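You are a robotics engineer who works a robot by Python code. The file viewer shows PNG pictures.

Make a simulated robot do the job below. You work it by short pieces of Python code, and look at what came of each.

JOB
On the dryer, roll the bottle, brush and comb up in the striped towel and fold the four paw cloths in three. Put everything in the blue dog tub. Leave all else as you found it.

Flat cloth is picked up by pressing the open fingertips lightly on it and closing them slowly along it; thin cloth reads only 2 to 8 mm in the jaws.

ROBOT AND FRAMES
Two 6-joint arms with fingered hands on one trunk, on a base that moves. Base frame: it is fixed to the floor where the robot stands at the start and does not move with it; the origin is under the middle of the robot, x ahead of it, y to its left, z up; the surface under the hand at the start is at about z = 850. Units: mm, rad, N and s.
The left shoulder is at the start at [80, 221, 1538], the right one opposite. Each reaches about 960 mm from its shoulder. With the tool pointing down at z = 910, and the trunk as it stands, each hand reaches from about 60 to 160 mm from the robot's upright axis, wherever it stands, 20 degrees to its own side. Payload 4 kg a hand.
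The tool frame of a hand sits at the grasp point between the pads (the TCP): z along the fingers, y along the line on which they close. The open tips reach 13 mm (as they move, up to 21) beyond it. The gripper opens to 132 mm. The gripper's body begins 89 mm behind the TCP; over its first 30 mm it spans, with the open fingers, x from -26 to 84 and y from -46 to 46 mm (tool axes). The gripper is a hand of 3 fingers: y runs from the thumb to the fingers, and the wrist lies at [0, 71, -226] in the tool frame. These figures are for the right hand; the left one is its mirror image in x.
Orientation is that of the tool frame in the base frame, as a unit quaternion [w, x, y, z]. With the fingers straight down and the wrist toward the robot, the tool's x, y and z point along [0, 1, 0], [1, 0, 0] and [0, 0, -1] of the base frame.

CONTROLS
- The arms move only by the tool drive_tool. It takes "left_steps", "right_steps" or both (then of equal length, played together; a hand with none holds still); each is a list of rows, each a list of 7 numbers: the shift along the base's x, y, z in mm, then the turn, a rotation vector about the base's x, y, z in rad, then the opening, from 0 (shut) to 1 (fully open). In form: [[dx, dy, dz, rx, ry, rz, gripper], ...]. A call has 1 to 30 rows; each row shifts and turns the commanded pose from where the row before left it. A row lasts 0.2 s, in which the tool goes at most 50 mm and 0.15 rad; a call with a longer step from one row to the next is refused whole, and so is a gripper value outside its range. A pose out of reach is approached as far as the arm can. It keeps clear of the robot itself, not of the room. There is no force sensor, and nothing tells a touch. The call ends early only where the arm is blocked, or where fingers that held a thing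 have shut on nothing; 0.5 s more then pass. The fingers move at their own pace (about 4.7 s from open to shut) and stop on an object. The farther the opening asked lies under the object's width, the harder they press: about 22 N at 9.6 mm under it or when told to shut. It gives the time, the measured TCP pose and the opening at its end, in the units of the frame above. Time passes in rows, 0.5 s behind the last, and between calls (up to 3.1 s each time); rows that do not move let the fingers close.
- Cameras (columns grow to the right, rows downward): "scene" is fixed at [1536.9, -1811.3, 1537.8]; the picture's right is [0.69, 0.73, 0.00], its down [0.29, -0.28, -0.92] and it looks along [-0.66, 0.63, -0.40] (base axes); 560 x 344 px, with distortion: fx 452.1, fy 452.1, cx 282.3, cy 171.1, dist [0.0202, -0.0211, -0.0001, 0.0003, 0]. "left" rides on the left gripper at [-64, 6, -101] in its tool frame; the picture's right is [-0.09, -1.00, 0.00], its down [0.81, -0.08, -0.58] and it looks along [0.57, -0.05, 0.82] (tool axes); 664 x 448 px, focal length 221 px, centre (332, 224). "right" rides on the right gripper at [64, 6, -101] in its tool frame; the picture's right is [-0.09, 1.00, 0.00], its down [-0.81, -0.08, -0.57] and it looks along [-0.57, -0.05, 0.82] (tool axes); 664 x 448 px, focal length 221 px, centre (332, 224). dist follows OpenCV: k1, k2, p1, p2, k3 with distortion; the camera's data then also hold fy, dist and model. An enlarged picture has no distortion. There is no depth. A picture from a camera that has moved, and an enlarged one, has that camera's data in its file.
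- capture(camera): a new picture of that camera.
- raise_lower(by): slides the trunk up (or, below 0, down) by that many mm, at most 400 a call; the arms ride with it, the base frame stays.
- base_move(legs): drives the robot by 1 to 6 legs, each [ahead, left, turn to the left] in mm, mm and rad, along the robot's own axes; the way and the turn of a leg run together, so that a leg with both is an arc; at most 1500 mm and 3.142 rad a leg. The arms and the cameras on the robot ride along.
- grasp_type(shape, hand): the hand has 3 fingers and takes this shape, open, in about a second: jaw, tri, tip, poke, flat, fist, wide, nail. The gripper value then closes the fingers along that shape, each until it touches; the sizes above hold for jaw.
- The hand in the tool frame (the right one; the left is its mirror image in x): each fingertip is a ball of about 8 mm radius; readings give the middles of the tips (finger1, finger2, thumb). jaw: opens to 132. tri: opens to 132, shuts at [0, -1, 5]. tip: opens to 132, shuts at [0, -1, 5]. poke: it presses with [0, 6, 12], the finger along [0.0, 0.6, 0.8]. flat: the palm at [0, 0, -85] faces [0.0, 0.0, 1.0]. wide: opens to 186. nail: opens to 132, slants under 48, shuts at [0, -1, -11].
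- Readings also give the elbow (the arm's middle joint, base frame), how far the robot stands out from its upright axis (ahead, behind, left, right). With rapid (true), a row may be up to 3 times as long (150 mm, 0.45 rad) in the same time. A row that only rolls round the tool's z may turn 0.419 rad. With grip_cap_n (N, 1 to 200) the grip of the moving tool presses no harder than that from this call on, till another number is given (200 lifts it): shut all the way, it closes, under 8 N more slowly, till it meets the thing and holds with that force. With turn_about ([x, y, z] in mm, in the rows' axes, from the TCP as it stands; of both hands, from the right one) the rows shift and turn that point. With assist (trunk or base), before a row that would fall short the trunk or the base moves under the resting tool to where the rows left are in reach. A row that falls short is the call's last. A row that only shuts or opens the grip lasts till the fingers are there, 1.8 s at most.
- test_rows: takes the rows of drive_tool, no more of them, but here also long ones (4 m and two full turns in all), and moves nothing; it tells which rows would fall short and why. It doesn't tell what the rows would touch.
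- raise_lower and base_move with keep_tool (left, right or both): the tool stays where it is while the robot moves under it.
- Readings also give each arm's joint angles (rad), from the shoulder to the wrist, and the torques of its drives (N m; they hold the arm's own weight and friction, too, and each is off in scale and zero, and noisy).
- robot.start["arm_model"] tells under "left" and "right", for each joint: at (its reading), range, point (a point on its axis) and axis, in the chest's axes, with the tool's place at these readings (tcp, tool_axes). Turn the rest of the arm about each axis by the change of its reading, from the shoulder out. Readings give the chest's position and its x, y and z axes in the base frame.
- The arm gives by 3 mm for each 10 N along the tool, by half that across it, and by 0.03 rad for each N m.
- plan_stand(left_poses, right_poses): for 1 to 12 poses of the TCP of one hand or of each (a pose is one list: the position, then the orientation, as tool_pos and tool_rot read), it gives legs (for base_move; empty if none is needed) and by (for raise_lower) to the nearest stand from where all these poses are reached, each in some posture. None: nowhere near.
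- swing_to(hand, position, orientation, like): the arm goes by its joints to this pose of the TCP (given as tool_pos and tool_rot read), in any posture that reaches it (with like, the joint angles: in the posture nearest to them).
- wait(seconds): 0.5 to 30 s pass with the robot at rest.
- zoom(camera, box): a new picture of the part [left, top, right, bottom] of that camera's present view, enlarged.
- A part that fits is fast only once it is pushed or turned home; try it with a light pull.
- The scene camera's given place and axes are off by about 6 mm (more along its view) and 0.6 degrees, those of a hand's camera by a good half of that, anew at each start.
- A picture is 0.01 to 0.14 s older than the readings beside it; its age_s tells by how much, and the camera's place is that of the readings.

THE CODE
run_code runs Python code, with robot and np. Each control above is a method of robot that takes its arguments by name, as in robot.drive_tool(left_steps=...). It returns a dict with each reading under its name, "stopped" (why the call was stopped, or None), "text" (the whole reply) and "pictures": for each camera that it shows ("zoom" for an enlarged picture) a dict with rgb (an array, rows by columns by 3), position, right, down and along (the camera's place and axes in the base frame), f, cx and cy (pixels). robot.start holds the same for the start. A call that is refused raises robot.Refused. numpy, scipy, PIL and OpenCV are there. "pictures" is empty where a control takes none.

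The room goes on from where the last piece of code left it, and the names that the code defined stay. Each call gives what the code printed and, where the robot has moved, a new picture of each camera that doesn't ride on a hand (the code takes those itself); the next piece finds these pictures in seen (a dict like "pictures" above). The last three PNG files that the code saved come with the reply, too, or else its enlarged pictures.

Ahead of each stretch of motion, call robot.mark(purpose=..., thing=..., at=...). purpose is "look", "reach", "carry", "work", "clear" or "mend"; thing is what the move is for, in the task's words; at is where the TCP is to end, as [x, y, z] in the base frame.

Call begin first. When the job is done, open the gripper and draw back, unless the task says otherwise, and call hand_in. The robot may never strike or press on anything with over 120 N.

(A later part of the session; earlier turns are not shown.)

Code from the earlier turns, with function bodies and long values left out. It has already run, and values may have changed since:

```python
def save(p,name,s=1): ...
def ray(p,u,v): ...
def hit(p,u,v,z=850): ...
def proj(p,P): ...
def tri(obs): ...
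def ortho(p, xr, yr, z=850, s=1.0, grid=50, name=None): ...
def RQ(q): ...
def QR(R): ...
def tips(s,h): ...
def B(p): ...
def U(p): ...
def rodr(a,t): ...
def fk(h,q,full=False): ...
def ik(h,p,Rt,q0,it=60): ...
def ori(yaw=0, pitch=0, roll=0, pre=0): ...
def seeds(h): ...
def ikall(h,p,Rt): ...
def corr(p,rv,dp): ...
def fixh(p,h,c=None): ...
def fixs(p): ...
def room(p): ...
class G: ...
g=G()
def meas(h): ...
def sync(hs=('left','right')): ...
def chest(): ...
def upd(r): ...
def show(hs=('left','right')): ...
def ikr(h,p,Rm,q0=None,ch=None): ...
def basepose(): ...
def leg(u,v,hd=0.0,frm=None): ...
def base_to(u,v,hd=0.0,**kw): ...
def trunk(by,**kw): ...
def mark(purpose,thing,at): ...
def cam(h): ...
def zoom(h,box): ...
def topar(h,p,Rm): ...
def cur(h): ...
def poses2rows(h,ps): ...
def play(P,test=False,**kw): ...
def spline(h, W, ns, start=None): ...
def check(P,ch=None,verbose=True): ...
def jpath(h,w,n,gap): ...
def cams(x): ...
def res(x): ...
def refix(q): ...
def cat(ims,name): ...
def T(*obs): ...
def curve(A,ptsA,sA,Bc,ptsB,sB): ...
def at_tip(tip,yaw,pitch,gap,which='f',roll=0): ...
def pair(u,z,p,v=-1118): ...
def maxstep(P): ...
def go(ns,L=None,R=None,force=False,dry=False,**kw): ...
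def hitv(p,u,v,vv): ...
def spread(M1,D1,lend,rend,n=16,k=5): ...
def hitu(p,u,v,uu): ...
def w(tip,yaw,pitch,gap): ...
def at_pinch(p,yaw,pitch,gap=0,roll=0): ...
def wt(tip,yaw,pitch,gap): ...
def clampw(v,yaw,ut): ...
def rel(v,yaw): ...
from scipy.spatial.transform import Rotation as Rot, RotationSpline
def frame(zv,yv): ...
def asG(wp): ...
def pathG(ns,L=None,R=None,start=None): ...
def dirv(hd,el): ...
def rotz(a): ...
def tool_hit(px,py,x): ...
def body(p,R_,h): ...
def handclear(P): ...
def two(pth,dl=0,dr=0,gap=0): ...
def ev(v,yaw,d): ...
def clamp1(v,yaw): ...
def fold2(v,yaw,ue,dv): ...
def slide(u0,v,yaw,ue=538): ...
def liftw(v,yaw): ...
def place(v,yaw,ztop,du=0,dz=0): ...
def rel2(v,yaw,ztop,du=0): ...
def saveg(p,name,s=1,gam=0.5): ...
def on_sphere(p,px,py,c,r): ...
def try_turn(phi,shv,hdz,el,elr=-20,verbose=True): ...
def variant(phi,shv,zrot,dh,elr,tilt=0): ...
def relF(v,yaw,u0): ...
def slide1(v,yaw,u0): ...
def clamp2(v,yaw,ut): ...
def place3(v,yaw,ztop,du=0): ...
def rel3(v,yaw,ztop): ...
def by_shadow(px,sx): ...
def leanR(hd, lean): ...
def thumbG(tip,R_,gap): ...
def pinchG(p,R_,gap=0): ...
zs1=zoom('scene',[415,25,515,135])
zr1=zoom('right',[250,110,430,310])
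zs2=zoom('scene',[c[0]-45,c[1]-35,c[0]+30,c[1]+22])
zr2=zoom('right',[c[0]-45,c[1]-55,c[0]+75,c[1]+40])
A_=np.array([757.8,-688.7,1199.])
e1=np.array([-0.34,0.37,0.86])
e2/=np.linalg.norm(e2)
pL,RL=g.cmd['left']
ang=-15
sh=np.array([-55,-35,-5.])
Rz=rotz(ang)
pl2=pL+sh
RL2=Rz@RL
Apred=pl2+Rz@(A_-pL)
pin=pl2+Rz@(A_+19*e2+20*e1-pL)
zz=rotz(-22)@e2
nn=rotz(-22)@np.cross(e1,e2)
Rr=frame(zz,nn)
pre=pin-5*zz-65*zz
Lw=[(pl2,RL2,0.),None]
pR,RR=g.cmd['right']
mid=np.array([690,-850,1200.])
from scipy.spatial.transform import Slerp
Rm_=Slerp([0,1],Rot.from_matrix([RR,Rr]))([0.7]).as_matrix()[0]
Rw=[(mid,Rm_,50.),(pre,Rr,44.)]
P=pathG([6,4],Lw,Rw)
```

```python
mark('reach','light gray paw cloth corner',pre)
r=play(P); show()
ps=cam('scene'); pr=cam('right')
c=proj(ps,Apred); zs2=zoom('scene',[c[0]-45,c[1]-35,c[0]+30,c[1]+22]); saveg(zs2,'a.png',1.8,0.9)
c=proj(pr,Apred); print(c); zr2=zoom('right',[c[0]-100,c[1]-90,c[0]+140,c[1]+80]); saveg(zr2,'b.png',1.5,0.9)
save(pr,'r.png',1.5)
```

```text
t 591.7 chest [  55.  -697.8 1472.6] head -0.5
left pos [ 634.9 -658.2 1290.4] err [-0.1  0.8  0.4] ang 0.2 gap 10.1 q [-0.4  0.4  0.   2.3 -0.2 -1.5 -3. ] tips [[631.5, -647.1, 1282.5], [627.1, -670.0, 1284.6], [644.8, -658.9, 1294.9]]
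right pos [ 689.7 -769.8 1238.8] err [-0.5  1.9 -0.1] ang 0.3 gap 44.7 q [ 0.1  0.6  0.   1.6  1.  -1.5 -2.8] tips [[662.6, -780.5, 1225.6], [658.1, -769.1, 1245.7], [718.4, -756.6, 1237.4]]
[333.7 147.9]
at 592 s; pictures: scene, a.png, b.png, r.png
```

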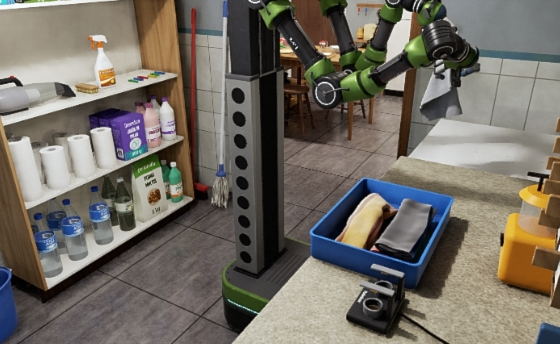

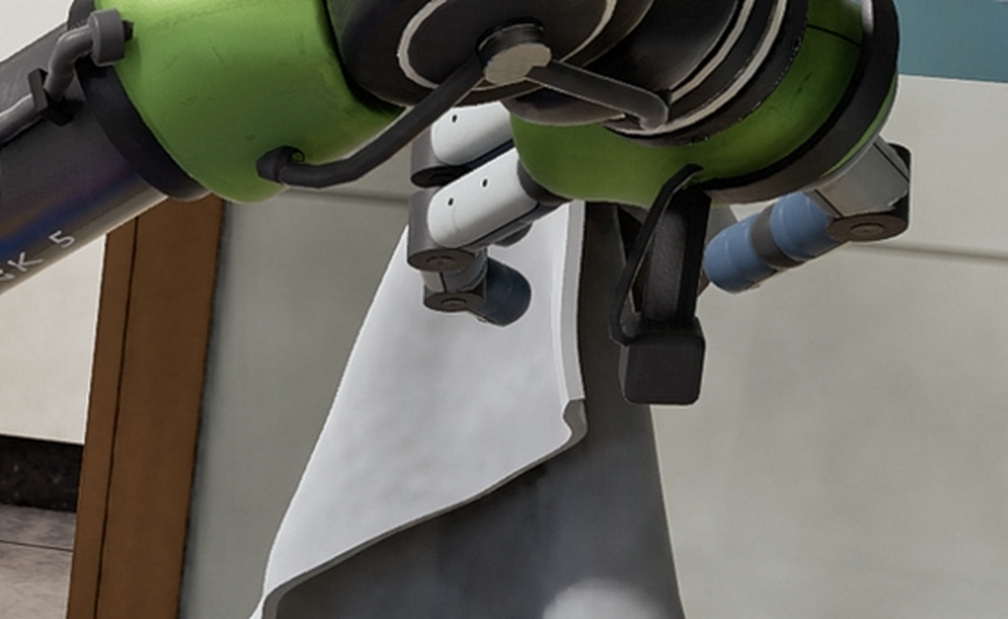

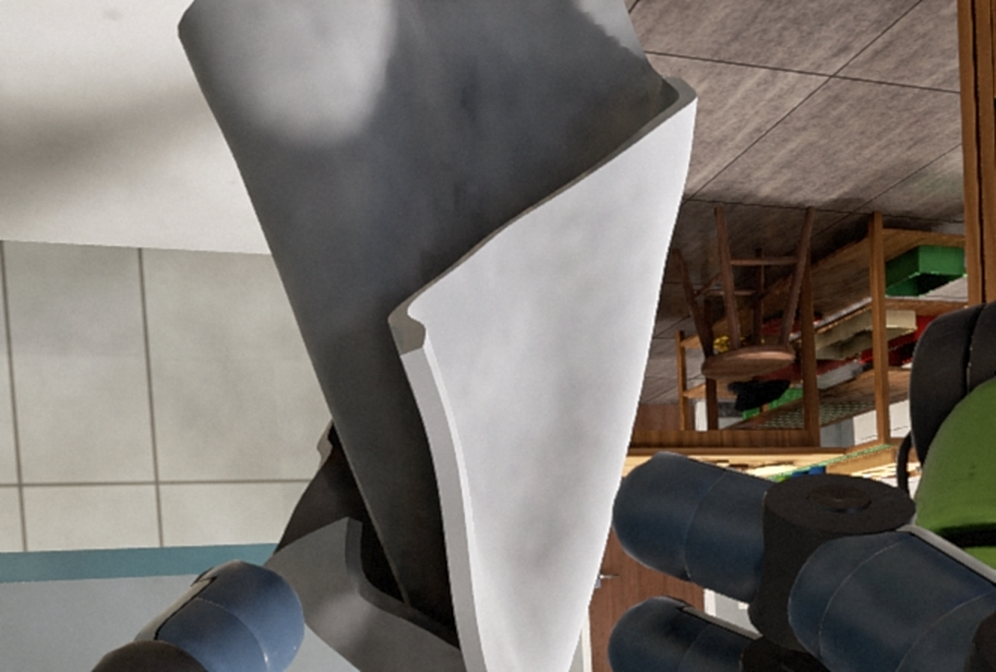

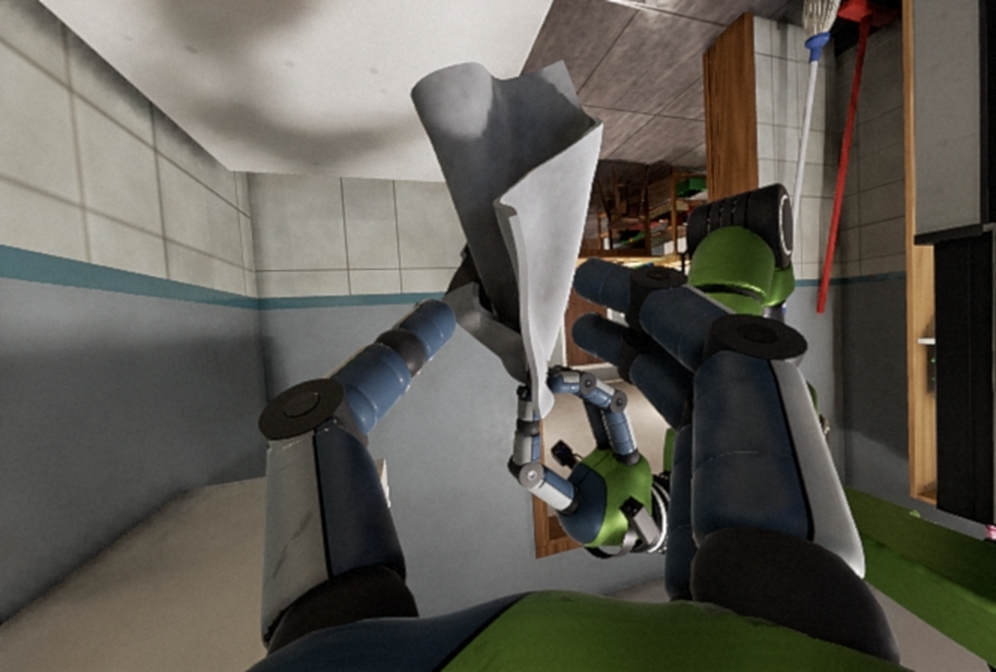

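```python
print('A',T((zs2,575,400,1.8),(zr2,412,351,1.5)))
print(proj(zr2,Apred)*1.5, proj(zs2,Apred)*1.8)
o,d=ray(zr2,412/1.5,351/1.5); t=(Apred-o)@d; print(o+t*d)
pl=cam('left'); c=proj(pl,Apred); print(c); zl2=zoom('left',[c[0]-60,c[1]-45,c[0]+60,c[1]+45]); saveg(zl2,'c.png',1.2,0.8)
print(proj(zl2,Apred)*1.2)
```

```text
A [ 671.6 -693.4 1178.8    1. ]
[422.5 359. ] [593.7 389.8]
[ 685.5 -739.  1192.7]
[329.3 204.2]
[400.  270.2]
at 595 s; pictures: c.png
```

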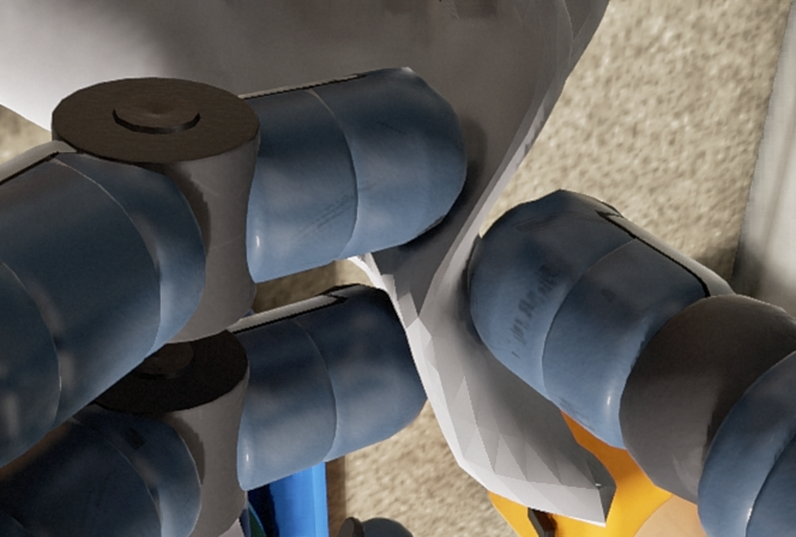

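```python
o1,d1=ray(zr1,365/1.5,496/1.5); o1=pl2+Rz@(o1-pL); d1=Rz@d1
o2,d2=ray(zr2,412/1.5,351/1.5)
M=np.column_stack([d1,-d2]); ts=np.linalg.lstsq(M,o2-o1,rcond=None)[0]; print(o1+ts[0]*d1,o2+ts[1]*d2,np.degrees(np.arccos(d1@d2)))
o3,d3=ray(zs1,493/1.5,273/1.5); o3=pl2+Rz@(o3-pL); d3=Rz@d3
M=np.column_stack([d3,-d2]); ts=np.linalg.lstsq(M,o2-o3,rcond=None)[0]; print(o3+ts[0]*d3,o2+ts[1]*d2,np.degrees(np.arccos(d3@d2)))
# check scene camera against the known fingertips
for h in ('left','right'):
    p_,R_=meas(h); tp=p_+np.array(g.s[h+'_fingertips'])@R_.T; print(h,(proj(zs2,tp)*1.8).round(0))
print(zr2['f'])
```

```text
[ 684.9 -739.3 1193.6] [ 685.6 -739.3 1192.8] 63.14129068551116
[ 686.3 -742.4 1195.8] [ 686.7 -742.9 1193.9] 24.20473145086194
left [[521.   7.]
 [489.  10.]
 [564. -26.]]
right [[499. 300.]
 [501. 218.]
 [734. 261.]]
581.5
at 595 s; pictures: none, as the robot has not moved
```

```python
pin2=pin+np.array([3,0.5,-1]); tcp=pin2-5*zz
mark('reach','light gray paw cloth corner',tcp)
P=pathG([3,3],None,[(tcp-22*zz,Rr,40.),(tcp,Rr,30.)]); check(P); r=play(P)
pr=cam('right'); save(pr,'r.png',1.5)
zr2=zoom('right',[250,130,430,290]); saveg(zr2,'b.png',1.5,0.9)
show(['right'])
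```

```text
right rows 6 step 17.1 rot 0.000 dq 0.03 qend [-0.0, 0.55, 0.0, 1.58, 0.97, -1.44, -2.85]  []
t 596.6 chest [  54.9 -697.4 1472.6] head -0.5
right pos [ 676.5 -717.2 1203. ] err [-0.2  1.9  0.4] ang 0.3 gap 28.4 q [-0.   0.5  0.   1.6  1.  -1.4 -2.8] tips [[656.0, -726.1, 1190.4], [652.0, -714.3, 1209.8], [697.0, -707.5, 1202.0]]
at 597 s; pictures: scene, r.png, b.png
```

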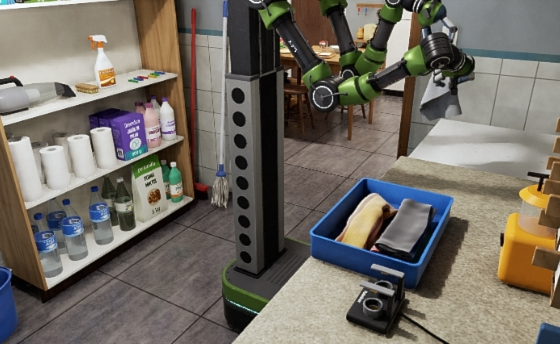

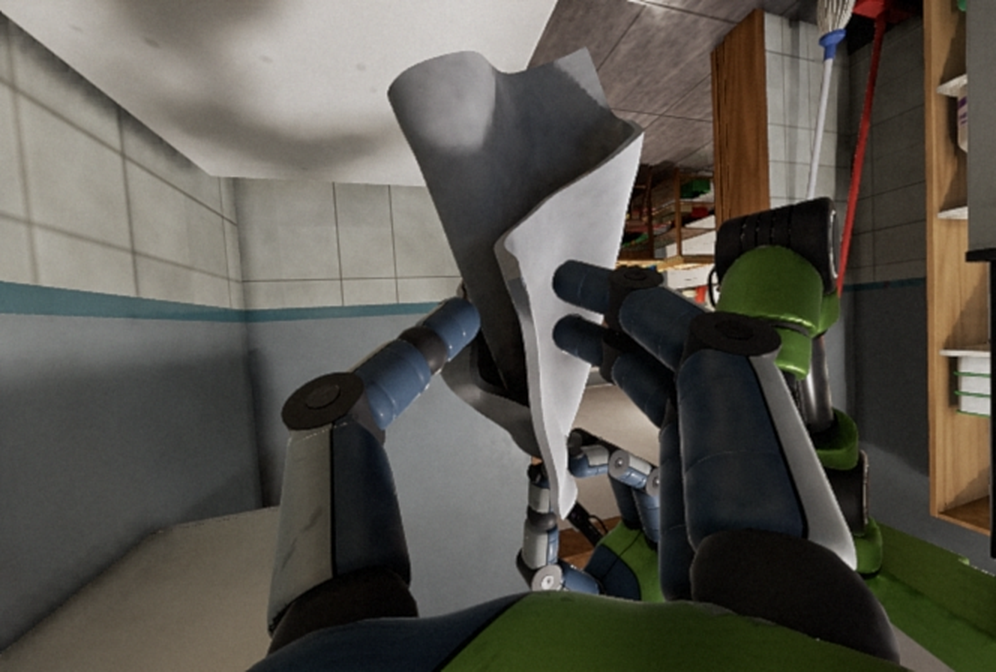

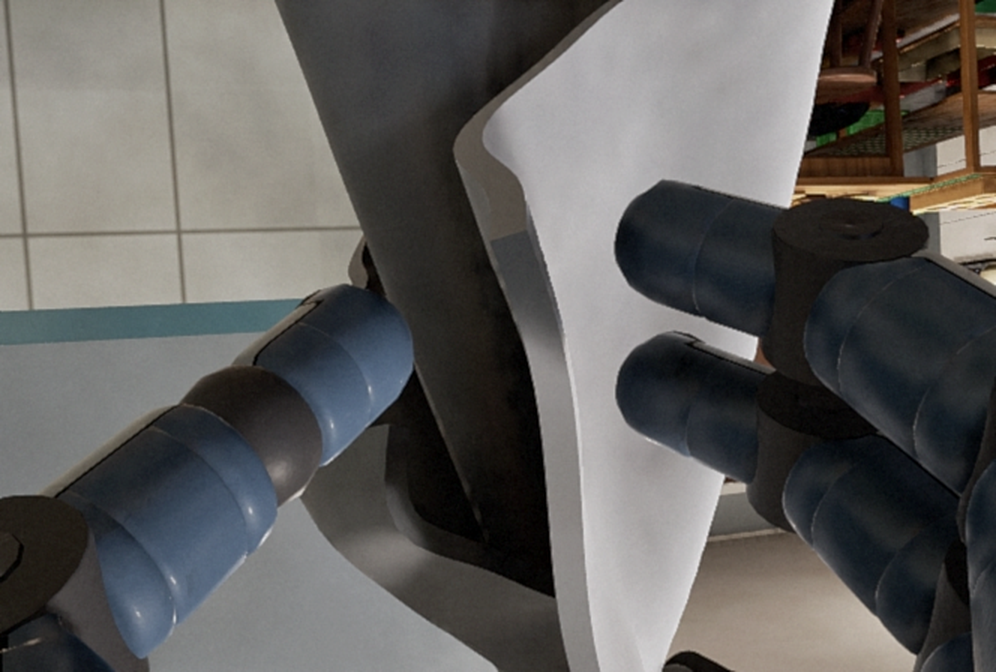

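```python
o1,d1=o2,d2
o2,d2=ray(zr2,510/1.5,236/1.5)
M=np.column_stack([d1,-d2]); ts=np.linalg.lstsq(M,o2-o1,rcond=None)[0]; print(o1+ts[0]*d1,o2+ts[1]*d2,np.degrees(np.arccos(d1@d2)))
p_,R_=meas('right'); X=o2+ts[1]*d2; print('corner in tool',R_.T@(X-p_))
r=play({'right':[(tcp,Rr,0.)]*2},grip_cap_n=12); show(['right'])
zr3=zoom('right',[250,130,430,290]); saveg(zr3,'b.png',1.5,0.9)
```

```text
[ 684.4 -735.2 1191.4] [ 682.4 -735.9 1190.9] 10.233613415537695
corner in tool [ 20.8   0.4 -10. ]
t 598.7 chest [  55.  -697.6 1472.6] head -0.5
right pos [ 676.4 -717.  1202.6] err [-0.3  2.1 -0. ] ang 0.3 gap 0.0 q [-0.   0.5  0.   1.6  1.  -1.4 -2.8] tips [[669.3, -720.0, 1188.3], [667.5, -707.9, 1208.4], [683.9, -709.1, 1200.5]]
at 599 s; pictures: scene, b.png
```

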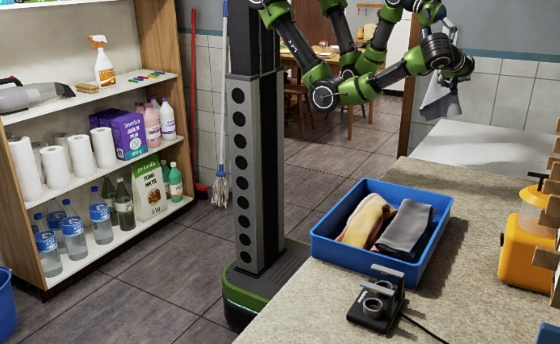

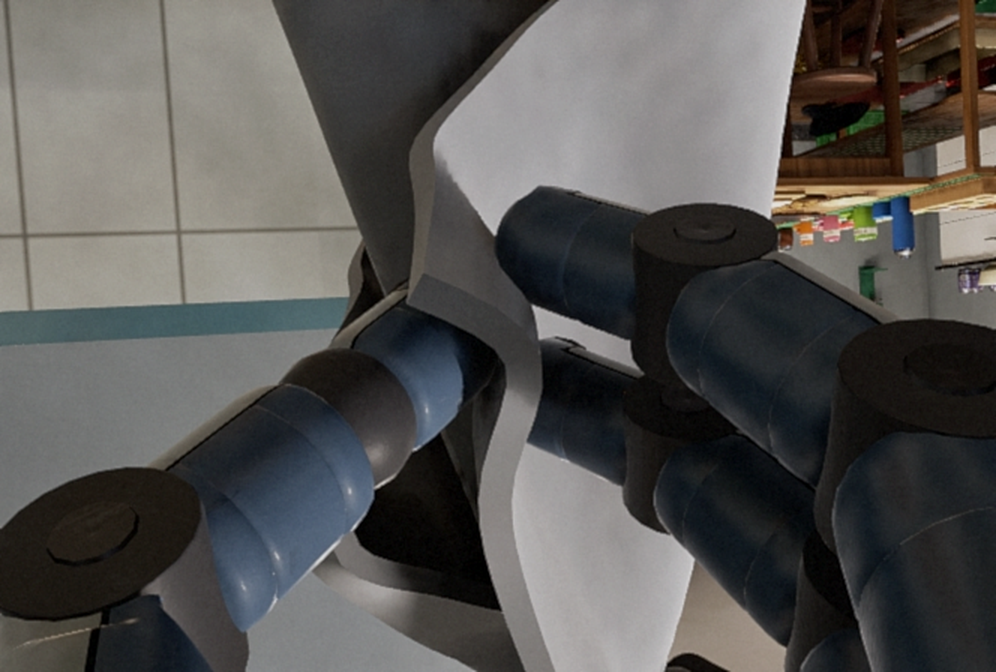

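```python
print(cur('left'),cur('right'))
Rw=[[676,-750,1262,178,5,42,0],[680,-765,1290,175,18,26,0],[686,-771,1294,173,26,12,0],[690,-774,1295,172,32,0,0],None]
Lw=[[642,-655,1305,-178,30,-14,0],[648,-660,1305,-174,28,-20,4],[640,-640,1310,-172,26,-24,34],[645,-560,1270,-171,16,-42,52],[675,-534,1095,-171,-3,-75,60]]
P=pathG([5,3,5,4,7],Lw,Rw); print(check(P),handclear(P)); print([round(np.linalg.norm(a[0]-b[0])) for a,b in zip(P['left'],P['right'])]); t=play(P,test=True)
```

```text
[ 635.  -659.  1290.  -189.5   30.8   -9.2    0. ] [ 676.7 -719.1 1202.6  191.3  -14.7   55.9    0. ]
left rows 24 step 33.9 rot 0.095 dq 0.19 qend [0.33, 0.36, 0.0, 1.41, 1.19, -1.31, -2.88]  []
right rows 24 step 14.8 rot 0.118 dq 0.14 qend [-0.39, 0.52, 0.0, 2.14, -0.46, -1.45, -2.84]  []
True [ 93.  91.  90.  89.  88.  87.  84.  81.  82.  84.  87.  92.  98. 114. 140. 166. 182. 193. 204. 217. 232. 249. 269. 292.]
[112, 111, 110, 110, 110, 109, 109, 111, 114, 119, 125, 132, 140, 155, 179, 204, 220, 228, 237, 248, 260, 275, 292, 313]
every row is in reach
left fingertips at the last pose, as now bent (base frame): [[793.0, -312.0, 1085.0], [797.0, -317.0, 1108.0], [812.0, -308.0, 1093.0]]
right fingertips at the last pose, as now bent (base frame): [[887.0, -545.0, 1285.0], [883.0, -522.0, 1288.0], [898.0, -532.0, 1296.0]]
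at 599 s; pictures: scene
```

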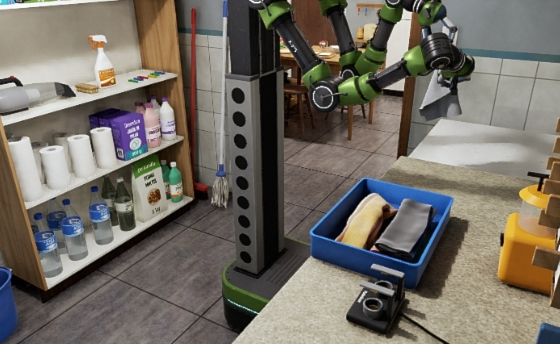

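```python
Lw=[[642,-655,1305,-178,30,-14,0],[648,-660,1305,-174,28,-20,0],[644,-654,1314,-172,26,-24,34],[645,-570,1280,-171,16,-42,52],[675,-534,1095,-171,-3,-75,60]]
P=pathG([5,3,5,4,7],Lw,Rw); print(check(P),handclear(P).min())
mark('work','light gray paw cloth',[690,-774,1295])
r=play(P); upd(robot.wait(seconds=1.0)); show()
pl=cam('left'); save(pl,'l.png',1.5)
pr=cam('right'); save(pr,'r.png',1.5)
zs1=zoom('scene',[410,30,510,160]); save(zs1,'a.png',2)
```

```text
left rows 24 step 37.2 rot 0.095 dq 0.20 qend [0.33, 0.36, 0.0, 1.41, 1.19, -1.31, -2.88]  []
right rows 24 step 14.8 rot 0.118 dq 0.14 qend [-0.39, 0.52, 0.0, 2.14, -0.46, -1.45, -2.84]  []
True 81.0
t 606.0 chest [  54.7 -695.7 1472.6] head -0.5
left pos [ 674.8 -532.5 1095.3] err [-0.2  1.5  0.3] ang 0.4 gap 59.0 q [ 0.3  0.4  0.   1.4  1.2 -1.3 -2.9] tips [[635.8, -534.0, 1088.8], [638.9, -540.1, 1111.7], [713.1, -536.6, 1088.2]]
right pos [ 690.3 -772.3 1295.2] err [0.3 1.7 0.2] ang 0.2 gap 0.0 q [-0.4  0.5  0.   2.1 -0.5 -1.5 -2.8] tips [[687.3, -783.5, 1286.0], [691.0, -759.7, 1288.9], [701.0, -773.6, 1295.7]]
at 607 s; pictures: scene, l.png, r.png, a.png
```

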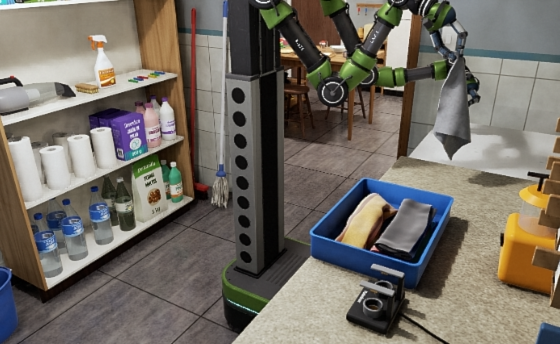

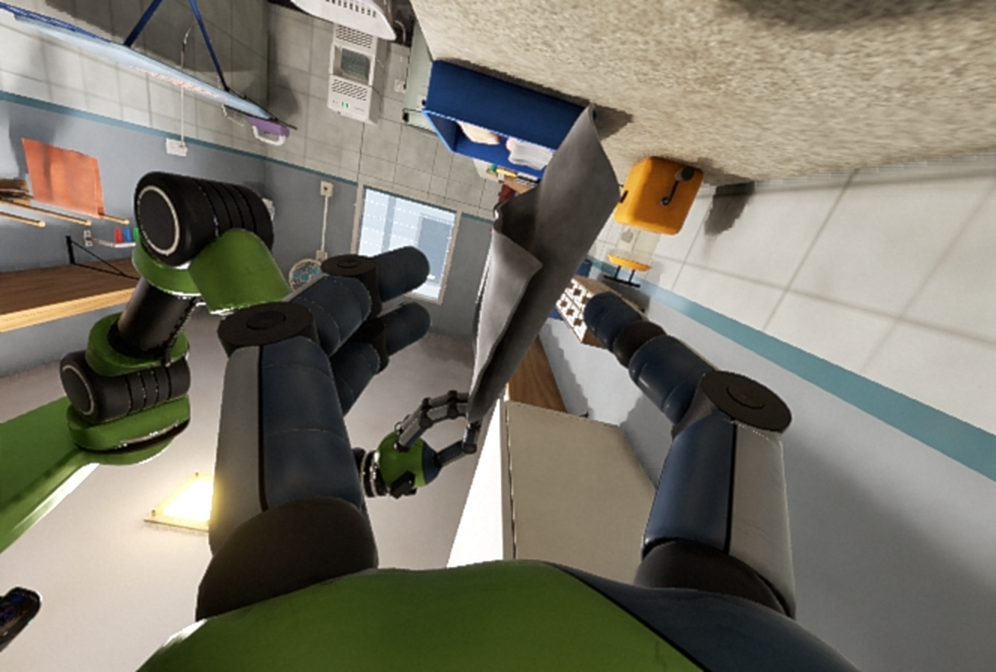

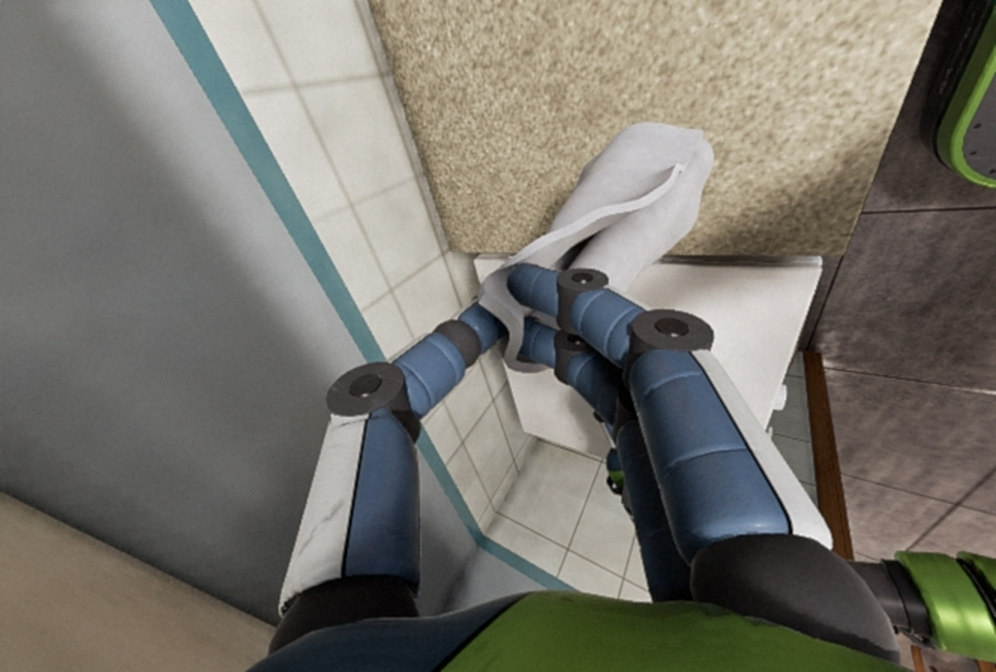

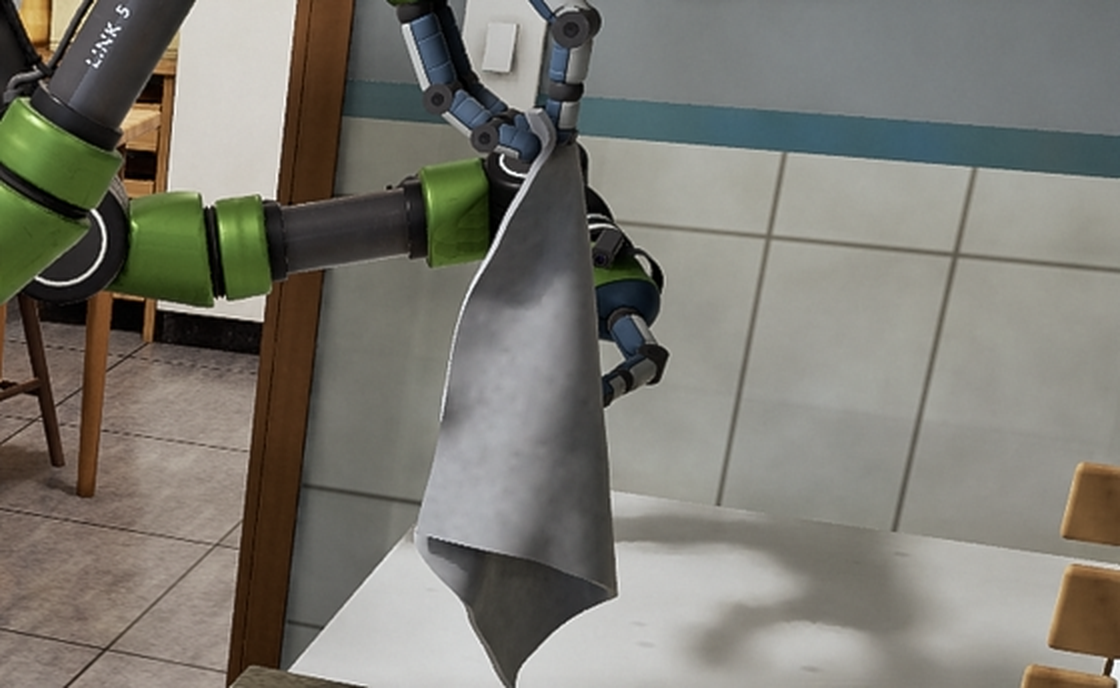

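```python
zl1=zoom('left',[270,60,470,300]); saveg(zl1,'a.png',1.5,0.7)
zr1=zoom('right',[300,70,500,260]); saveg(zr1,'b.png',1.5,1.1)
```

```text
at 611 s; pictures: a.png, b.png
```

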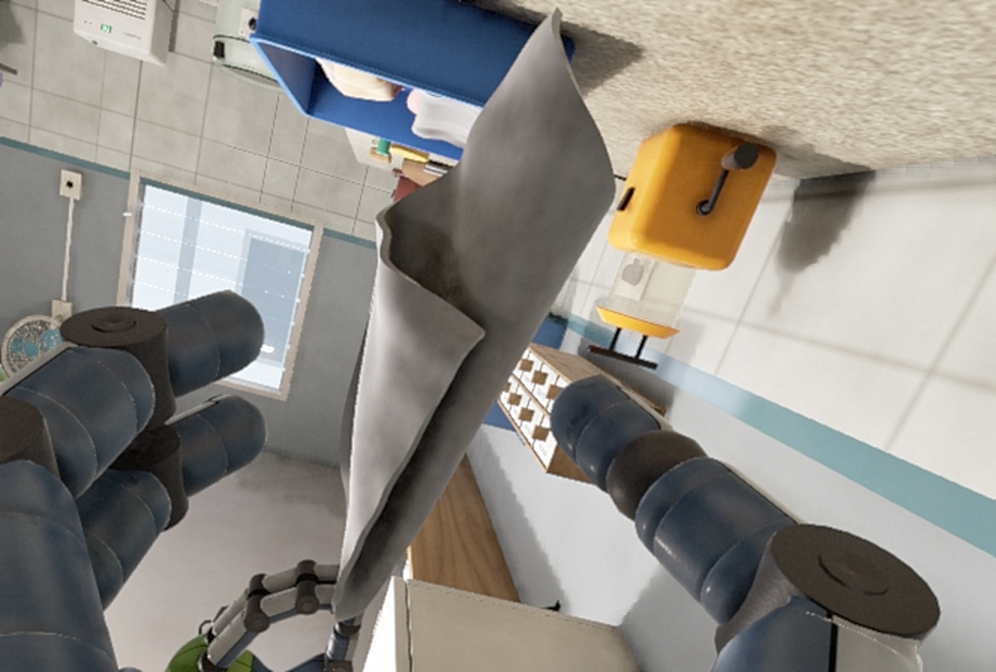

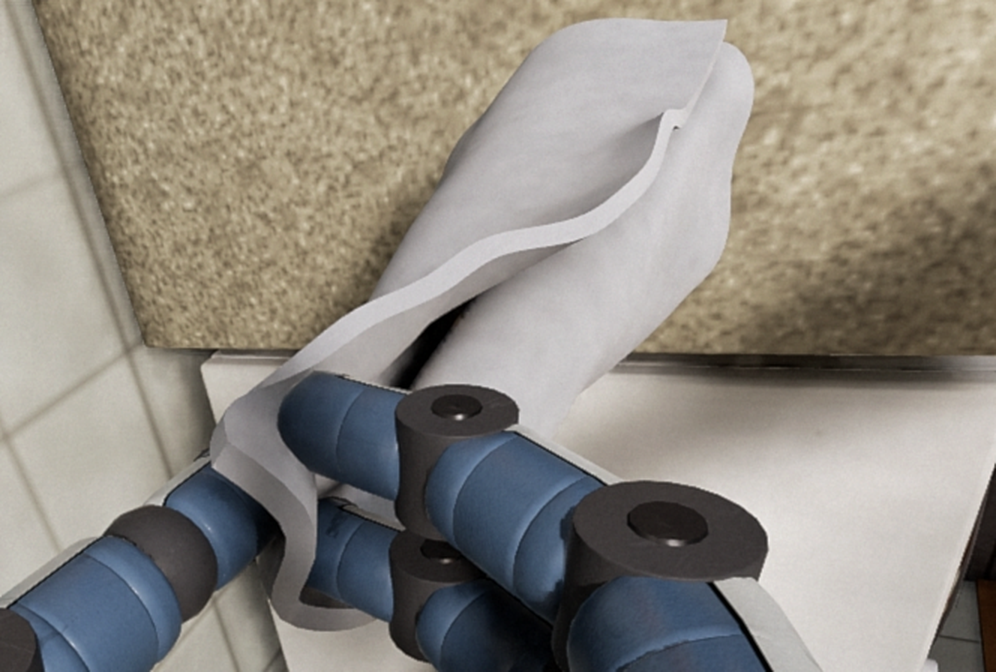

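```python
pR,RR=meas('right'); pinR=pR+5*RR[:,2]
def onray(p,u,v,s,c,dist):
    o,d=ray(p,u/s,v/s); b=(c-o)@d; q=b*b-((c-o)@(c-o)-dist**2)
    return [(o+(b+sg*np.sqrt(max(q,0)))*d).round(1) for sg in (-1,1)], round(float(np.sqrt(max((c-o)@(c-o)-b*b,0))),1)
for dist in (220,225,230,235): print(dist,onray(zl1,484,333,1.5,pinR,dist))
print('bottom',T((zl1,557,10,1.5),(zs1,512,695,2)))
print('D',T((zr1,725,20,1.5),(zs1,416,533,2)))
o,d=ray(zl1,484/1.5,333/1.5)
for t in range(200,380,20):
    X=o+t*d; print(t,X.round(),(proj(zr1,X)*1.5).round(),(proj(zs1,X)*2).round(),round(np.linalg.norm(X-pinR)))
print('fold')
for px in ((385,258),(383,215),(430,290)):
  o,d=ray(zl1,px[0]/1.5,px[1]/1.5)
  for t in range(260,400,20):
    X=o+t*d; print(px,t,X.round(),(proj(zr1,X)*1.5).round(),(proj(zs1,X)*2).round(),round(np.linalg.norm(X-pinR)))
```

```text
220 ([array([ 711.9, -680.6, 1091.9]), array([ 752.5, -889.2, 1114.4])], 192.3)
225 ([array([ 710. , -670.9, 1090.8]), array([ 754.4, -898.9, 1115.4])], 192.3)
230 ([array([ 708.2, -661.8, 1089.8]), array([ 756.1, -908.1, 1116.4])], 192.3)
235 ([array([ 706.5, -653.1, 1088.9]), array([ 757.8, -916.8, 1117.4])], 192.3)
bottom [ 715.6 -747.6  951.5    3.7]
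D [ 661.5 -798.3 1062.6    1.7]
200 [ 698. -609. 1084.] [585. 541.] [554. 424.] 264
220 [ 702. -628. 1086.] [574. 507.] [554. 429.] 250
240 [ 705. -648. 1088.] [564. 470.] [555. 435.] 238
260 [ 709. -667. 1090.] [552. 432.] [555. 441.] 227
280 [ 713. -687. 1093.] [539. 390.] [556. 447.] 217
300 [ 717. -706. 1095.] [526. 346.] [557. 453.] 208
320 [ 721. -726. 1097.] [512. 299.] [557. 459.] 202
340 [ 724. -746. 1099.] [497. 248.] [558. 465.] 196
360 [ 728. -765. 1101.] [480. 194.] [559. 472.] 193
fold
(385, 258) 260 [ 663. -673. 1073.] [688. 403.] [472. 459.] 241
(385, 258) 280 [ 663. -693. 1074.] [692. 356.] [465. 467.] 233
(385, 258) 300 [ 663. -713. 1075.] [695. 304.] [458. 474.] 226
(385, 258) 320 [ 664. -733. 1075.] [699. 248.] [451. 482.] 221
(385, 258) 340 [ 664. -753. 1076.] [703. 187.] [444. 490.] 218
(385, 258) 360 [ 664. -773. 1077.] [707. 121.] [437. 499.] 216
(385, 258) 380 [ 664. -793. 1078.] [712.  47.] [429. 507.] 216
(383, 215) 260 [ 658. -674. 1058.] [709. 385.] [461. 481.] 256
(383, 215) 280 [ 658. -694. 1057.] [714. 336.] [453. 491.] 249
(383, 215) 300 [ 658. -714. 1057.] [720. 284.] [445. 500.] 244
(383, 215) 320 [ 658. -734. 1057.] [727. 228.] [437. 510.] 240
(383, 215) 340 [ 657. -754. 1056.] [734. 167.] [429. 520.] 238
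(383, 215) 360 [ 657. -774. 1056.] [741. 100.] [421. 530.] 238
(383, 215) 380 [ 657. -794. 1055.] [749.  28.] [412. 541.] 239
(430, 290) 260 [ 684. -672. 1080.] [626. 413.] [508. 453.] 234
(430, 290) 280 [ 685. -692. 1081.] [622. 368.] [505. 460.] 225
(430, 290) 300 [ 687. -712. 1083.] [617. 319.] [501. 467.] 217
(430, 290) 320 [ 689. -732. 1084.] [612. 267.] [497. 474.] 211
(430, 290) 340 [ 691. -751. 1085.] [607. 210.] [494. 481.] 207
(430, 290) 360 [ 693. -771. 1087.] [601. 149.] [490. 489.] 204
(430, 290) 380 [ 695. -791. 1088.] [595.  81.] [486. 497.] 204
at 611 s; pictures: none, as the robot has not moved
```

```python
E_=np.array([709,-667,1090.]); eb=np.array([-0.68,-0.68,-0.27]); eb/=np.linalg.norm(eb); eu=np.array([0.0,-0.42,0.9]); eu/=np.linalg.norm(eu)
pR,RR=g.cmd['right']
for ang,sh,ang2 in ((15,(-55,35,-5),30),(18,(-55,45,-5),30),(15,(-70,35,-5),28)):
    Rz=rotz(ang); pr2=pR+np.array(sh,float); RR2=Rz@RR
    Epred=pr2+Rz@(E_-pR); pin=pr2+Rz@(E_+19*eb+20*eu-pR)
    zz=rotz(ang2)@eb; nn=-rotz(ang2)@np.cross(eu,eb); Rl=frame(zz,nn)
    pre=pin-75*zz
    print(Epred,pin,pre,zz,Rl[:,1],Rl[:,0])
    P=pathG([5,3],[((g.cmd['left'][0]*0.3+pre*0.7),Slerp([0,1],Rot.from_matrix([g.cmd['left'][1],Rl]))([0.75]).as_matrix()[0],50.),(pre,Rl,44.)],[(pr2,RR2,0.),None]); print(check(P),handclear(P))
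    q,e,a=ikr('left',pin-5*zz,Rl,np.array(g.s['left_joint angles'])); print(np.round(q,2),e,a)
```

```text
[ 625.7 -630.7 1085. ] [ 618.7 -654.7 1098. ] [ 637.4 -585.  1118.3] [-0.2 -0.9 -0.3] [-0.9  0.2  0.3] [ 0.2 -0.3  0.9]
left rows 8 step 10.8 rot 0.032 dq 0.03 qend [0.23, 0.36, 0.0, 1.5, 1.11, -1.47, -2.72]  []
right rows 8 step 20.4 rot 0.052 dq 0.07 qend [-0.41, 0.42, 0.0, 2.31, -0.22, -1.49, -2.97]  []
True [277. 262. 249. 239. 231. 225. 219. 214.]
[ 0.1  0.3  0.   1.6  1.1 -1.4 -2.7] 0.0015273800927588716 4.675500385709136e-06
[ 620.  -621.4 1085. ] [ 614.3 -645.7 1098. ] [ 633.  -576.  1118.3] [-0.2 -0.9 -0.3] [-0.9  0.2  0.3] [ 0.2 -0.3  0.9]
left rows 8 step 10.2 rot 0.032 dq 0.03 qend [0.25, 0.36, 0.0, 1.51, 1.12, -1.49, -2.73]  []
right rows 8 step 22.2 rot 0.063 dq 0.08 qend [-0.41, 0.43, 0.0, 2.3, -0.17, -1.48, -2.99]  []
True [276. 260. 246. 236. 228. 223. 218. 214.]
[ 0.1  0.3  0.   1.6  1.1 -1.4 -2.7] 0.0012384208411071543 3.85816609346935e-06
[ 610.7 -630.7 1085. ] [ 603.7 -654.7 1098. ] [ 624.8 -585.7 1118.3] [-0.3 -0.9 -0.3] [-0.9  0.2  0.3] [ 0.2 -0.3  0.9]
left rows 8 step 12.1 rot 0.037 dq 0.03 qend [0.23, 0.35, 0.0, 1.52, 1.12, -1.51, -2.73]  []
right rows 8 step 24.5 rot 0.052 dq 0.07 qend [-0.43, 0.4, 0.0, 2.35, -0.24, -1.51, -2.97]  []
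True [277. 262. 249. 239. 231. 225. 219. 214.]
[ 0.1  0.3  0.   1.6  1.1 -1.4 -2.7] 0.0017749762552048906 5.424767918945418e-06
at 611 s; pictures: none, as the robot has not moved
```

```python
ang,sh,ang2=15,(-55,35,-5),30
Rz=rotz(ang); pr2=pR+np.array(sh,float); RR2=Rz@RR
Epred=pr2+Rz@(E_-pR); pin=pr2+Rz@(E_+19*eb+20*eu-pR)
zz=rotz(ang2)@eb; nn=-rotz(ang2)@np.cross(eu,eb); Rl=frame(zz,nn); pre=pin-75*zz
P=pathG([5,3],[((g.cmd['left'][0]*0.3+pre*0.7),Slerp([0,1],Rot.from_matrix([g.cmd['left'][1],Rl]))([0.75]).as_matrix()[0],50.),(pre,Rl,44.)],[(pr2,RR2,0.),None])
mark('reach','light gray paw cloth corner',pre)
r=play(P); show()
pl=cam('left'); save(pl,'l.png',1.5)
c=proj(pl,Epred); print(c); zl2=zoom('left',[c[0]-130,c[1]-90,c[0]+110,c[1]+80]); saveg(zl2,'b.png',1.5,0.8)
zr2=zoom('right',[300,70,500,260]); saveg(zr2,'c.png',1.5,1.1)
print(proj(zl2,Epred)*1.5)
```

```text
t 612.6 chest [  54.5 -696.1 1472.6] head -0.5
left pos [ 637.7 -583.8 1118.6] err [0.3 1.2 0.3] ang 0.2 gap 44.4 q [ 0.2  0.4  0.   1.5  1.1 -1.5 -2.7] tips [[605.4, -579.2, 1114.4], [611.5, -587.2, 1136.9], [665.8, -593.2, 1108.1]]
right pos [ 635.3 -737.3 1290.2] err [0.3 1.7 0.2] ang 0.2 gap 0.0 q [-0.4  0.4  0.   2.3 -0.2 -1.5 -3. ] tips [[635.3, -748.9, 1281.0], [632.6, -725.0, 1283.9], [645.9, -735.8, 1290.6]]
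[350.1 147.5]
[537.8 357.2]
at 614 s; pictures: scene, l.png, b.png, c.png
```

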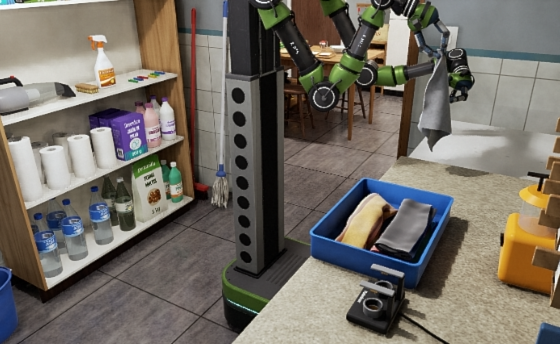

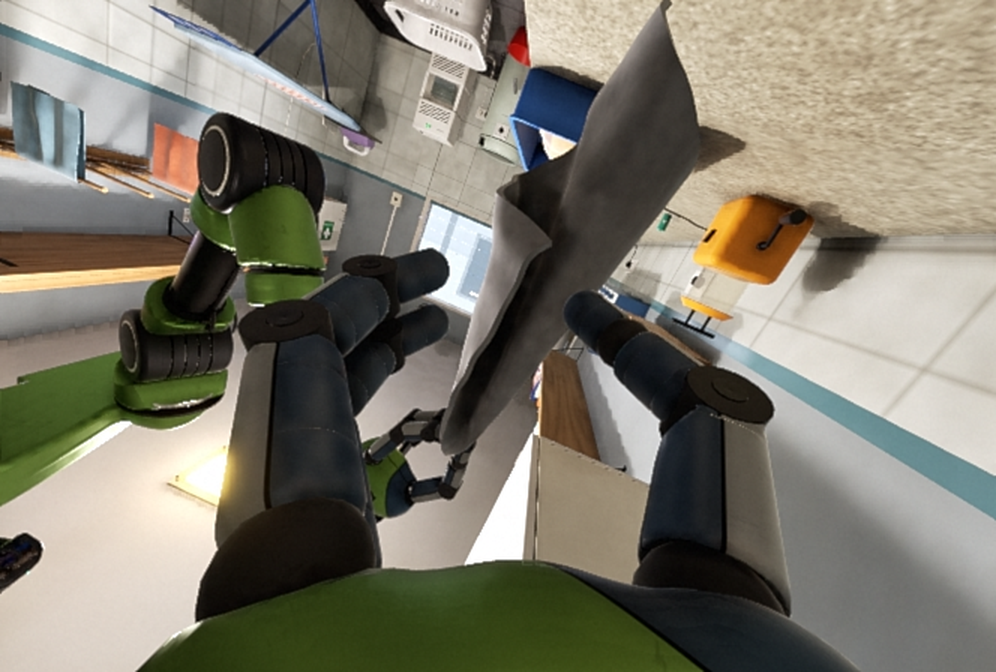

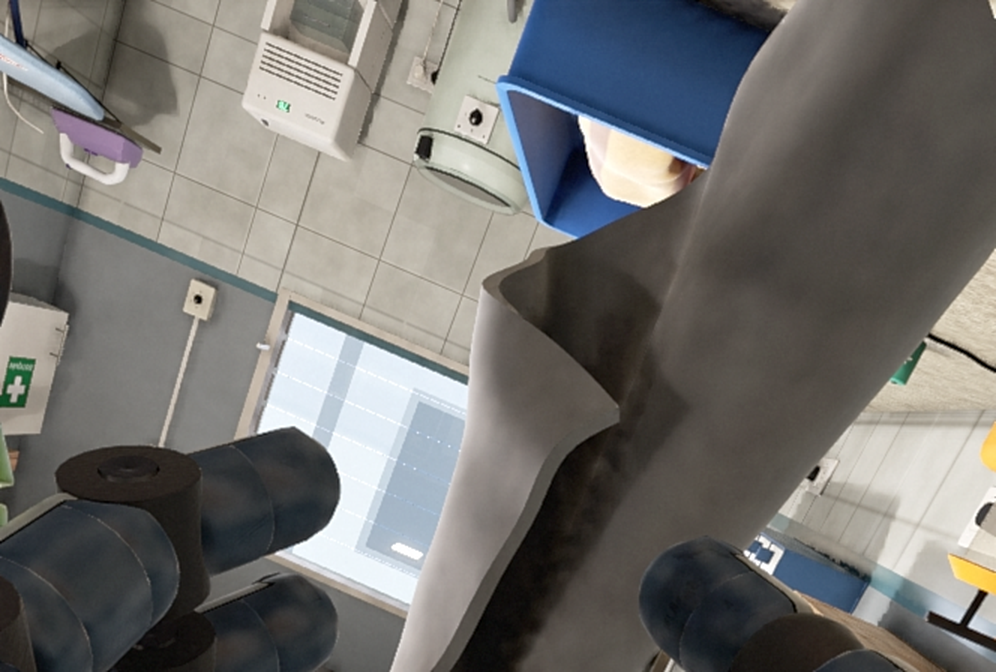

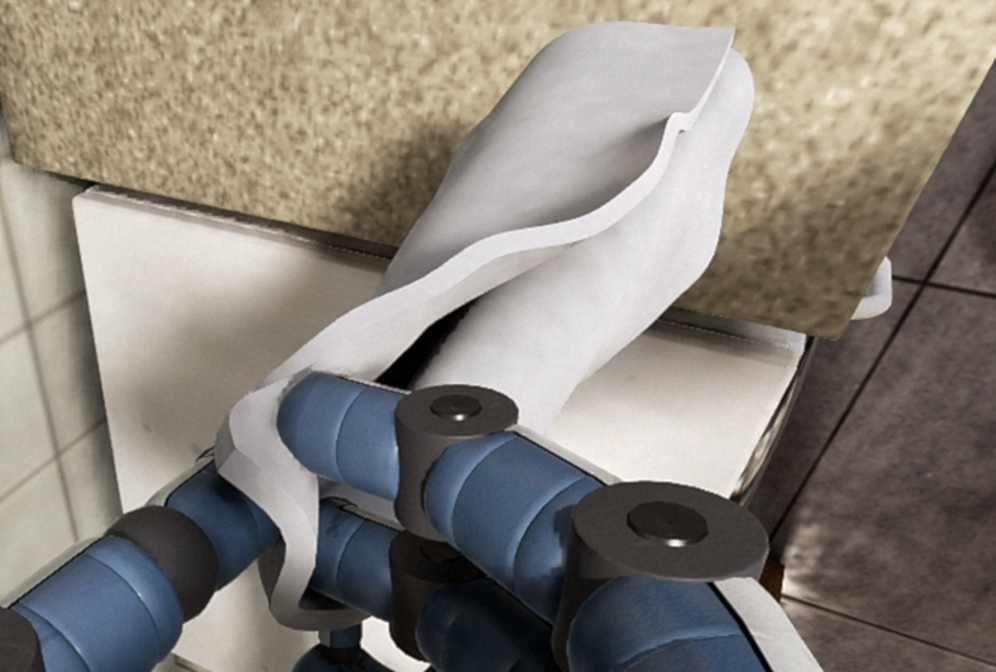

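```python
def moved(p,p0,p1,Rz):
    q=dict(p); q['position']=p1+Rz@(np.array(p['position'])-p0)
    for k in ('right','down','along'): q[k]=Rz@np.array(p[k])
    return q
zl1m=moved(zl1,pR,pr2,Rz)
print('E',T((zl1m,484,333,1.5),(zl2,619,415,1.5)))
print('fold',T((zl1m,381,215,1.5),(zl2,490,282,1.5)))
print('bottom',T((zl1m,557,10,1.5),(pl,664,2,1.5)))
pRn,RRn=meas('right'); pinR=pRn+5*RRn[:,2]
X=T((zl1m,484,333,1.5),(zl2,619,415,1.5))[:3]; print(np.linalg.norm(X-pinR))
o1,d1=ray(zl1m,484/1.5,333/1.5); o2,d2=ray(zl2,619/1.5,415/1.5); print(np.degrees(np.arccos(d1@d2)),o2,d2)
print(proj(zr2,X)*1.5)
```

```text
E [ 644.  -667.3 1089.     0.8]
fold [ 597.1 -732.6 1059.5    8.3]
bottom [ 644.9 -697.8  950.1    0.3]
208.895613065114
25.74648015768378 [ 640.1 -462.8 1090.9] [ 0. -1. -0.]
[526. 343.]
at 614 s; pictures: none, as the robot has not moved
```

```python
print('eb'); curve(zl2,[(600,388),(575,361),(550,338),(525,317),(500,297)],1.5,zl1m,[(484,333),(470,320),(455,308),(437,296),(420,284),(400,271),(385,259),(382,235),(381,215)],1.5)
print('eu'); curve(zl2,[(597,427),(572,443),(553,468),(535,505),(512,550),(480,605)],1.5,zl1m,[(484,333),(474,346),(463,364),(450,386),(435,413),(420,438),(400,466),(383,494),(368,525),(352,556)],1.5)
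print(T((zl1m,484,333,1.5),(zl2,619,415,1.5)))
zl3=zoom('left',[330,125,400,195]); saveg(zl3,'b.png',1.5,0.7)
```

```text
eb
(600, 388) [[637.2, -730.8, 1082.6]]
(575, 361) [[625.3, -776.2, 1076.4]]
(550, 338) [[615.9, -759.9, 1073.7]]
(525, 317) [[608.6, -736.9, 1072.4]]
(500, 297) [[603.0, -713.9, 1071.8]]
eu
(597, 427) [[640.8, -663.8, 1092.4]]
(572, 443) [[637.2, -660.7, 1097.5]]
(553, 468) [[635.5, -661.1, 1104.0]]
(535, 505) [[635.0, -664.9, 1113.4]]
(512, 550) [[634.1, -669.1, 1125.7]]
(480, 605) [[632.0, -673.3, 1142.2]]
[ 644.  -667.3 1089.     0.8]
at 617 s; pictures: b.png
```

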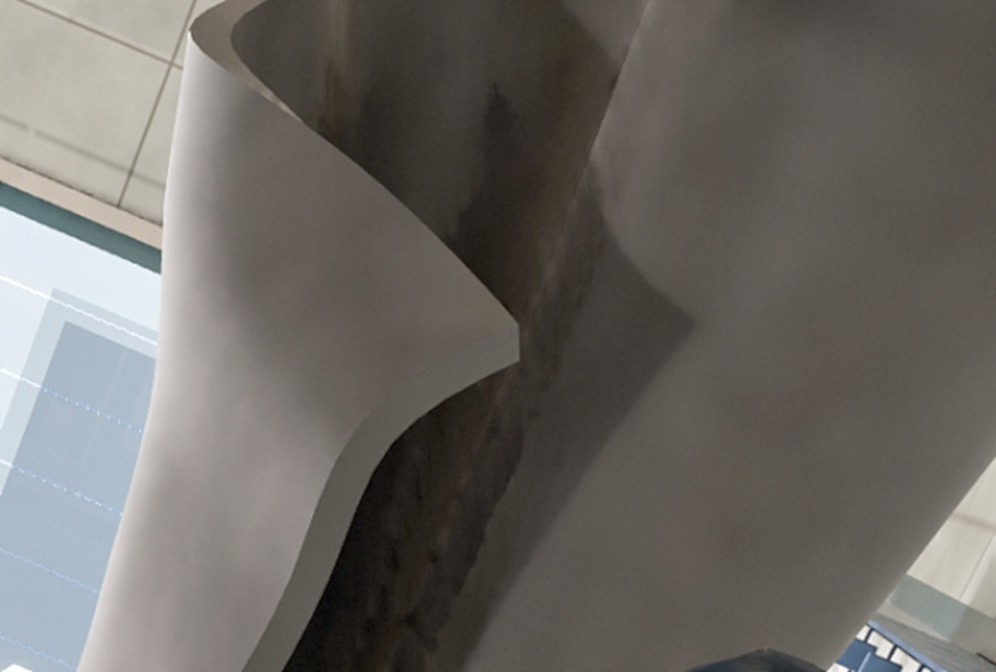

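```python
pin=np.array([627.5,-678,1101.]); zz=dirv(-108,-15); Rl=frame(zz,[-0.93,0.3,0.15]); tcpL=pin-5*zz
P=pathG([4,3],[(tcpL-28*zz-3*Rl[:,1],Rl,44.),(tcpL,Rl,38.)],None); print(check(P))
mark('reach','light gray paw cloth corner',tcpL)
r=play(P); show(['left'])
pl=cam('left'); save(pl,'l.png',1.5)
zl3=zoom('left',[250,130,430,290]); saveg(zl3,'b.png',1.5,0.7)
```

```text
left rows 7 step 19.5 rot 0.044 dq 0.05 qend [0.07, 0.33, 0.0, 1.48, 1.19, -1.31, -2.87]  []
True
t 619.0 chest [  54.6 -696.3 1472.6] head -0.5
left pos [ 629.2 -672.5 1103. ] err [0.2 0.9 0.7] ang 0.3 gap 38.5 q [ 0.1  0.3  0.   1.5  1.2 -1.3 -2.9] tips [[601.2, -666.4, 1094.0], [602.8, -672.7, 1116.9], [654.6, -683.3, 1098.0]]
at 619 s; pictures: scene, l.png, b.png
```

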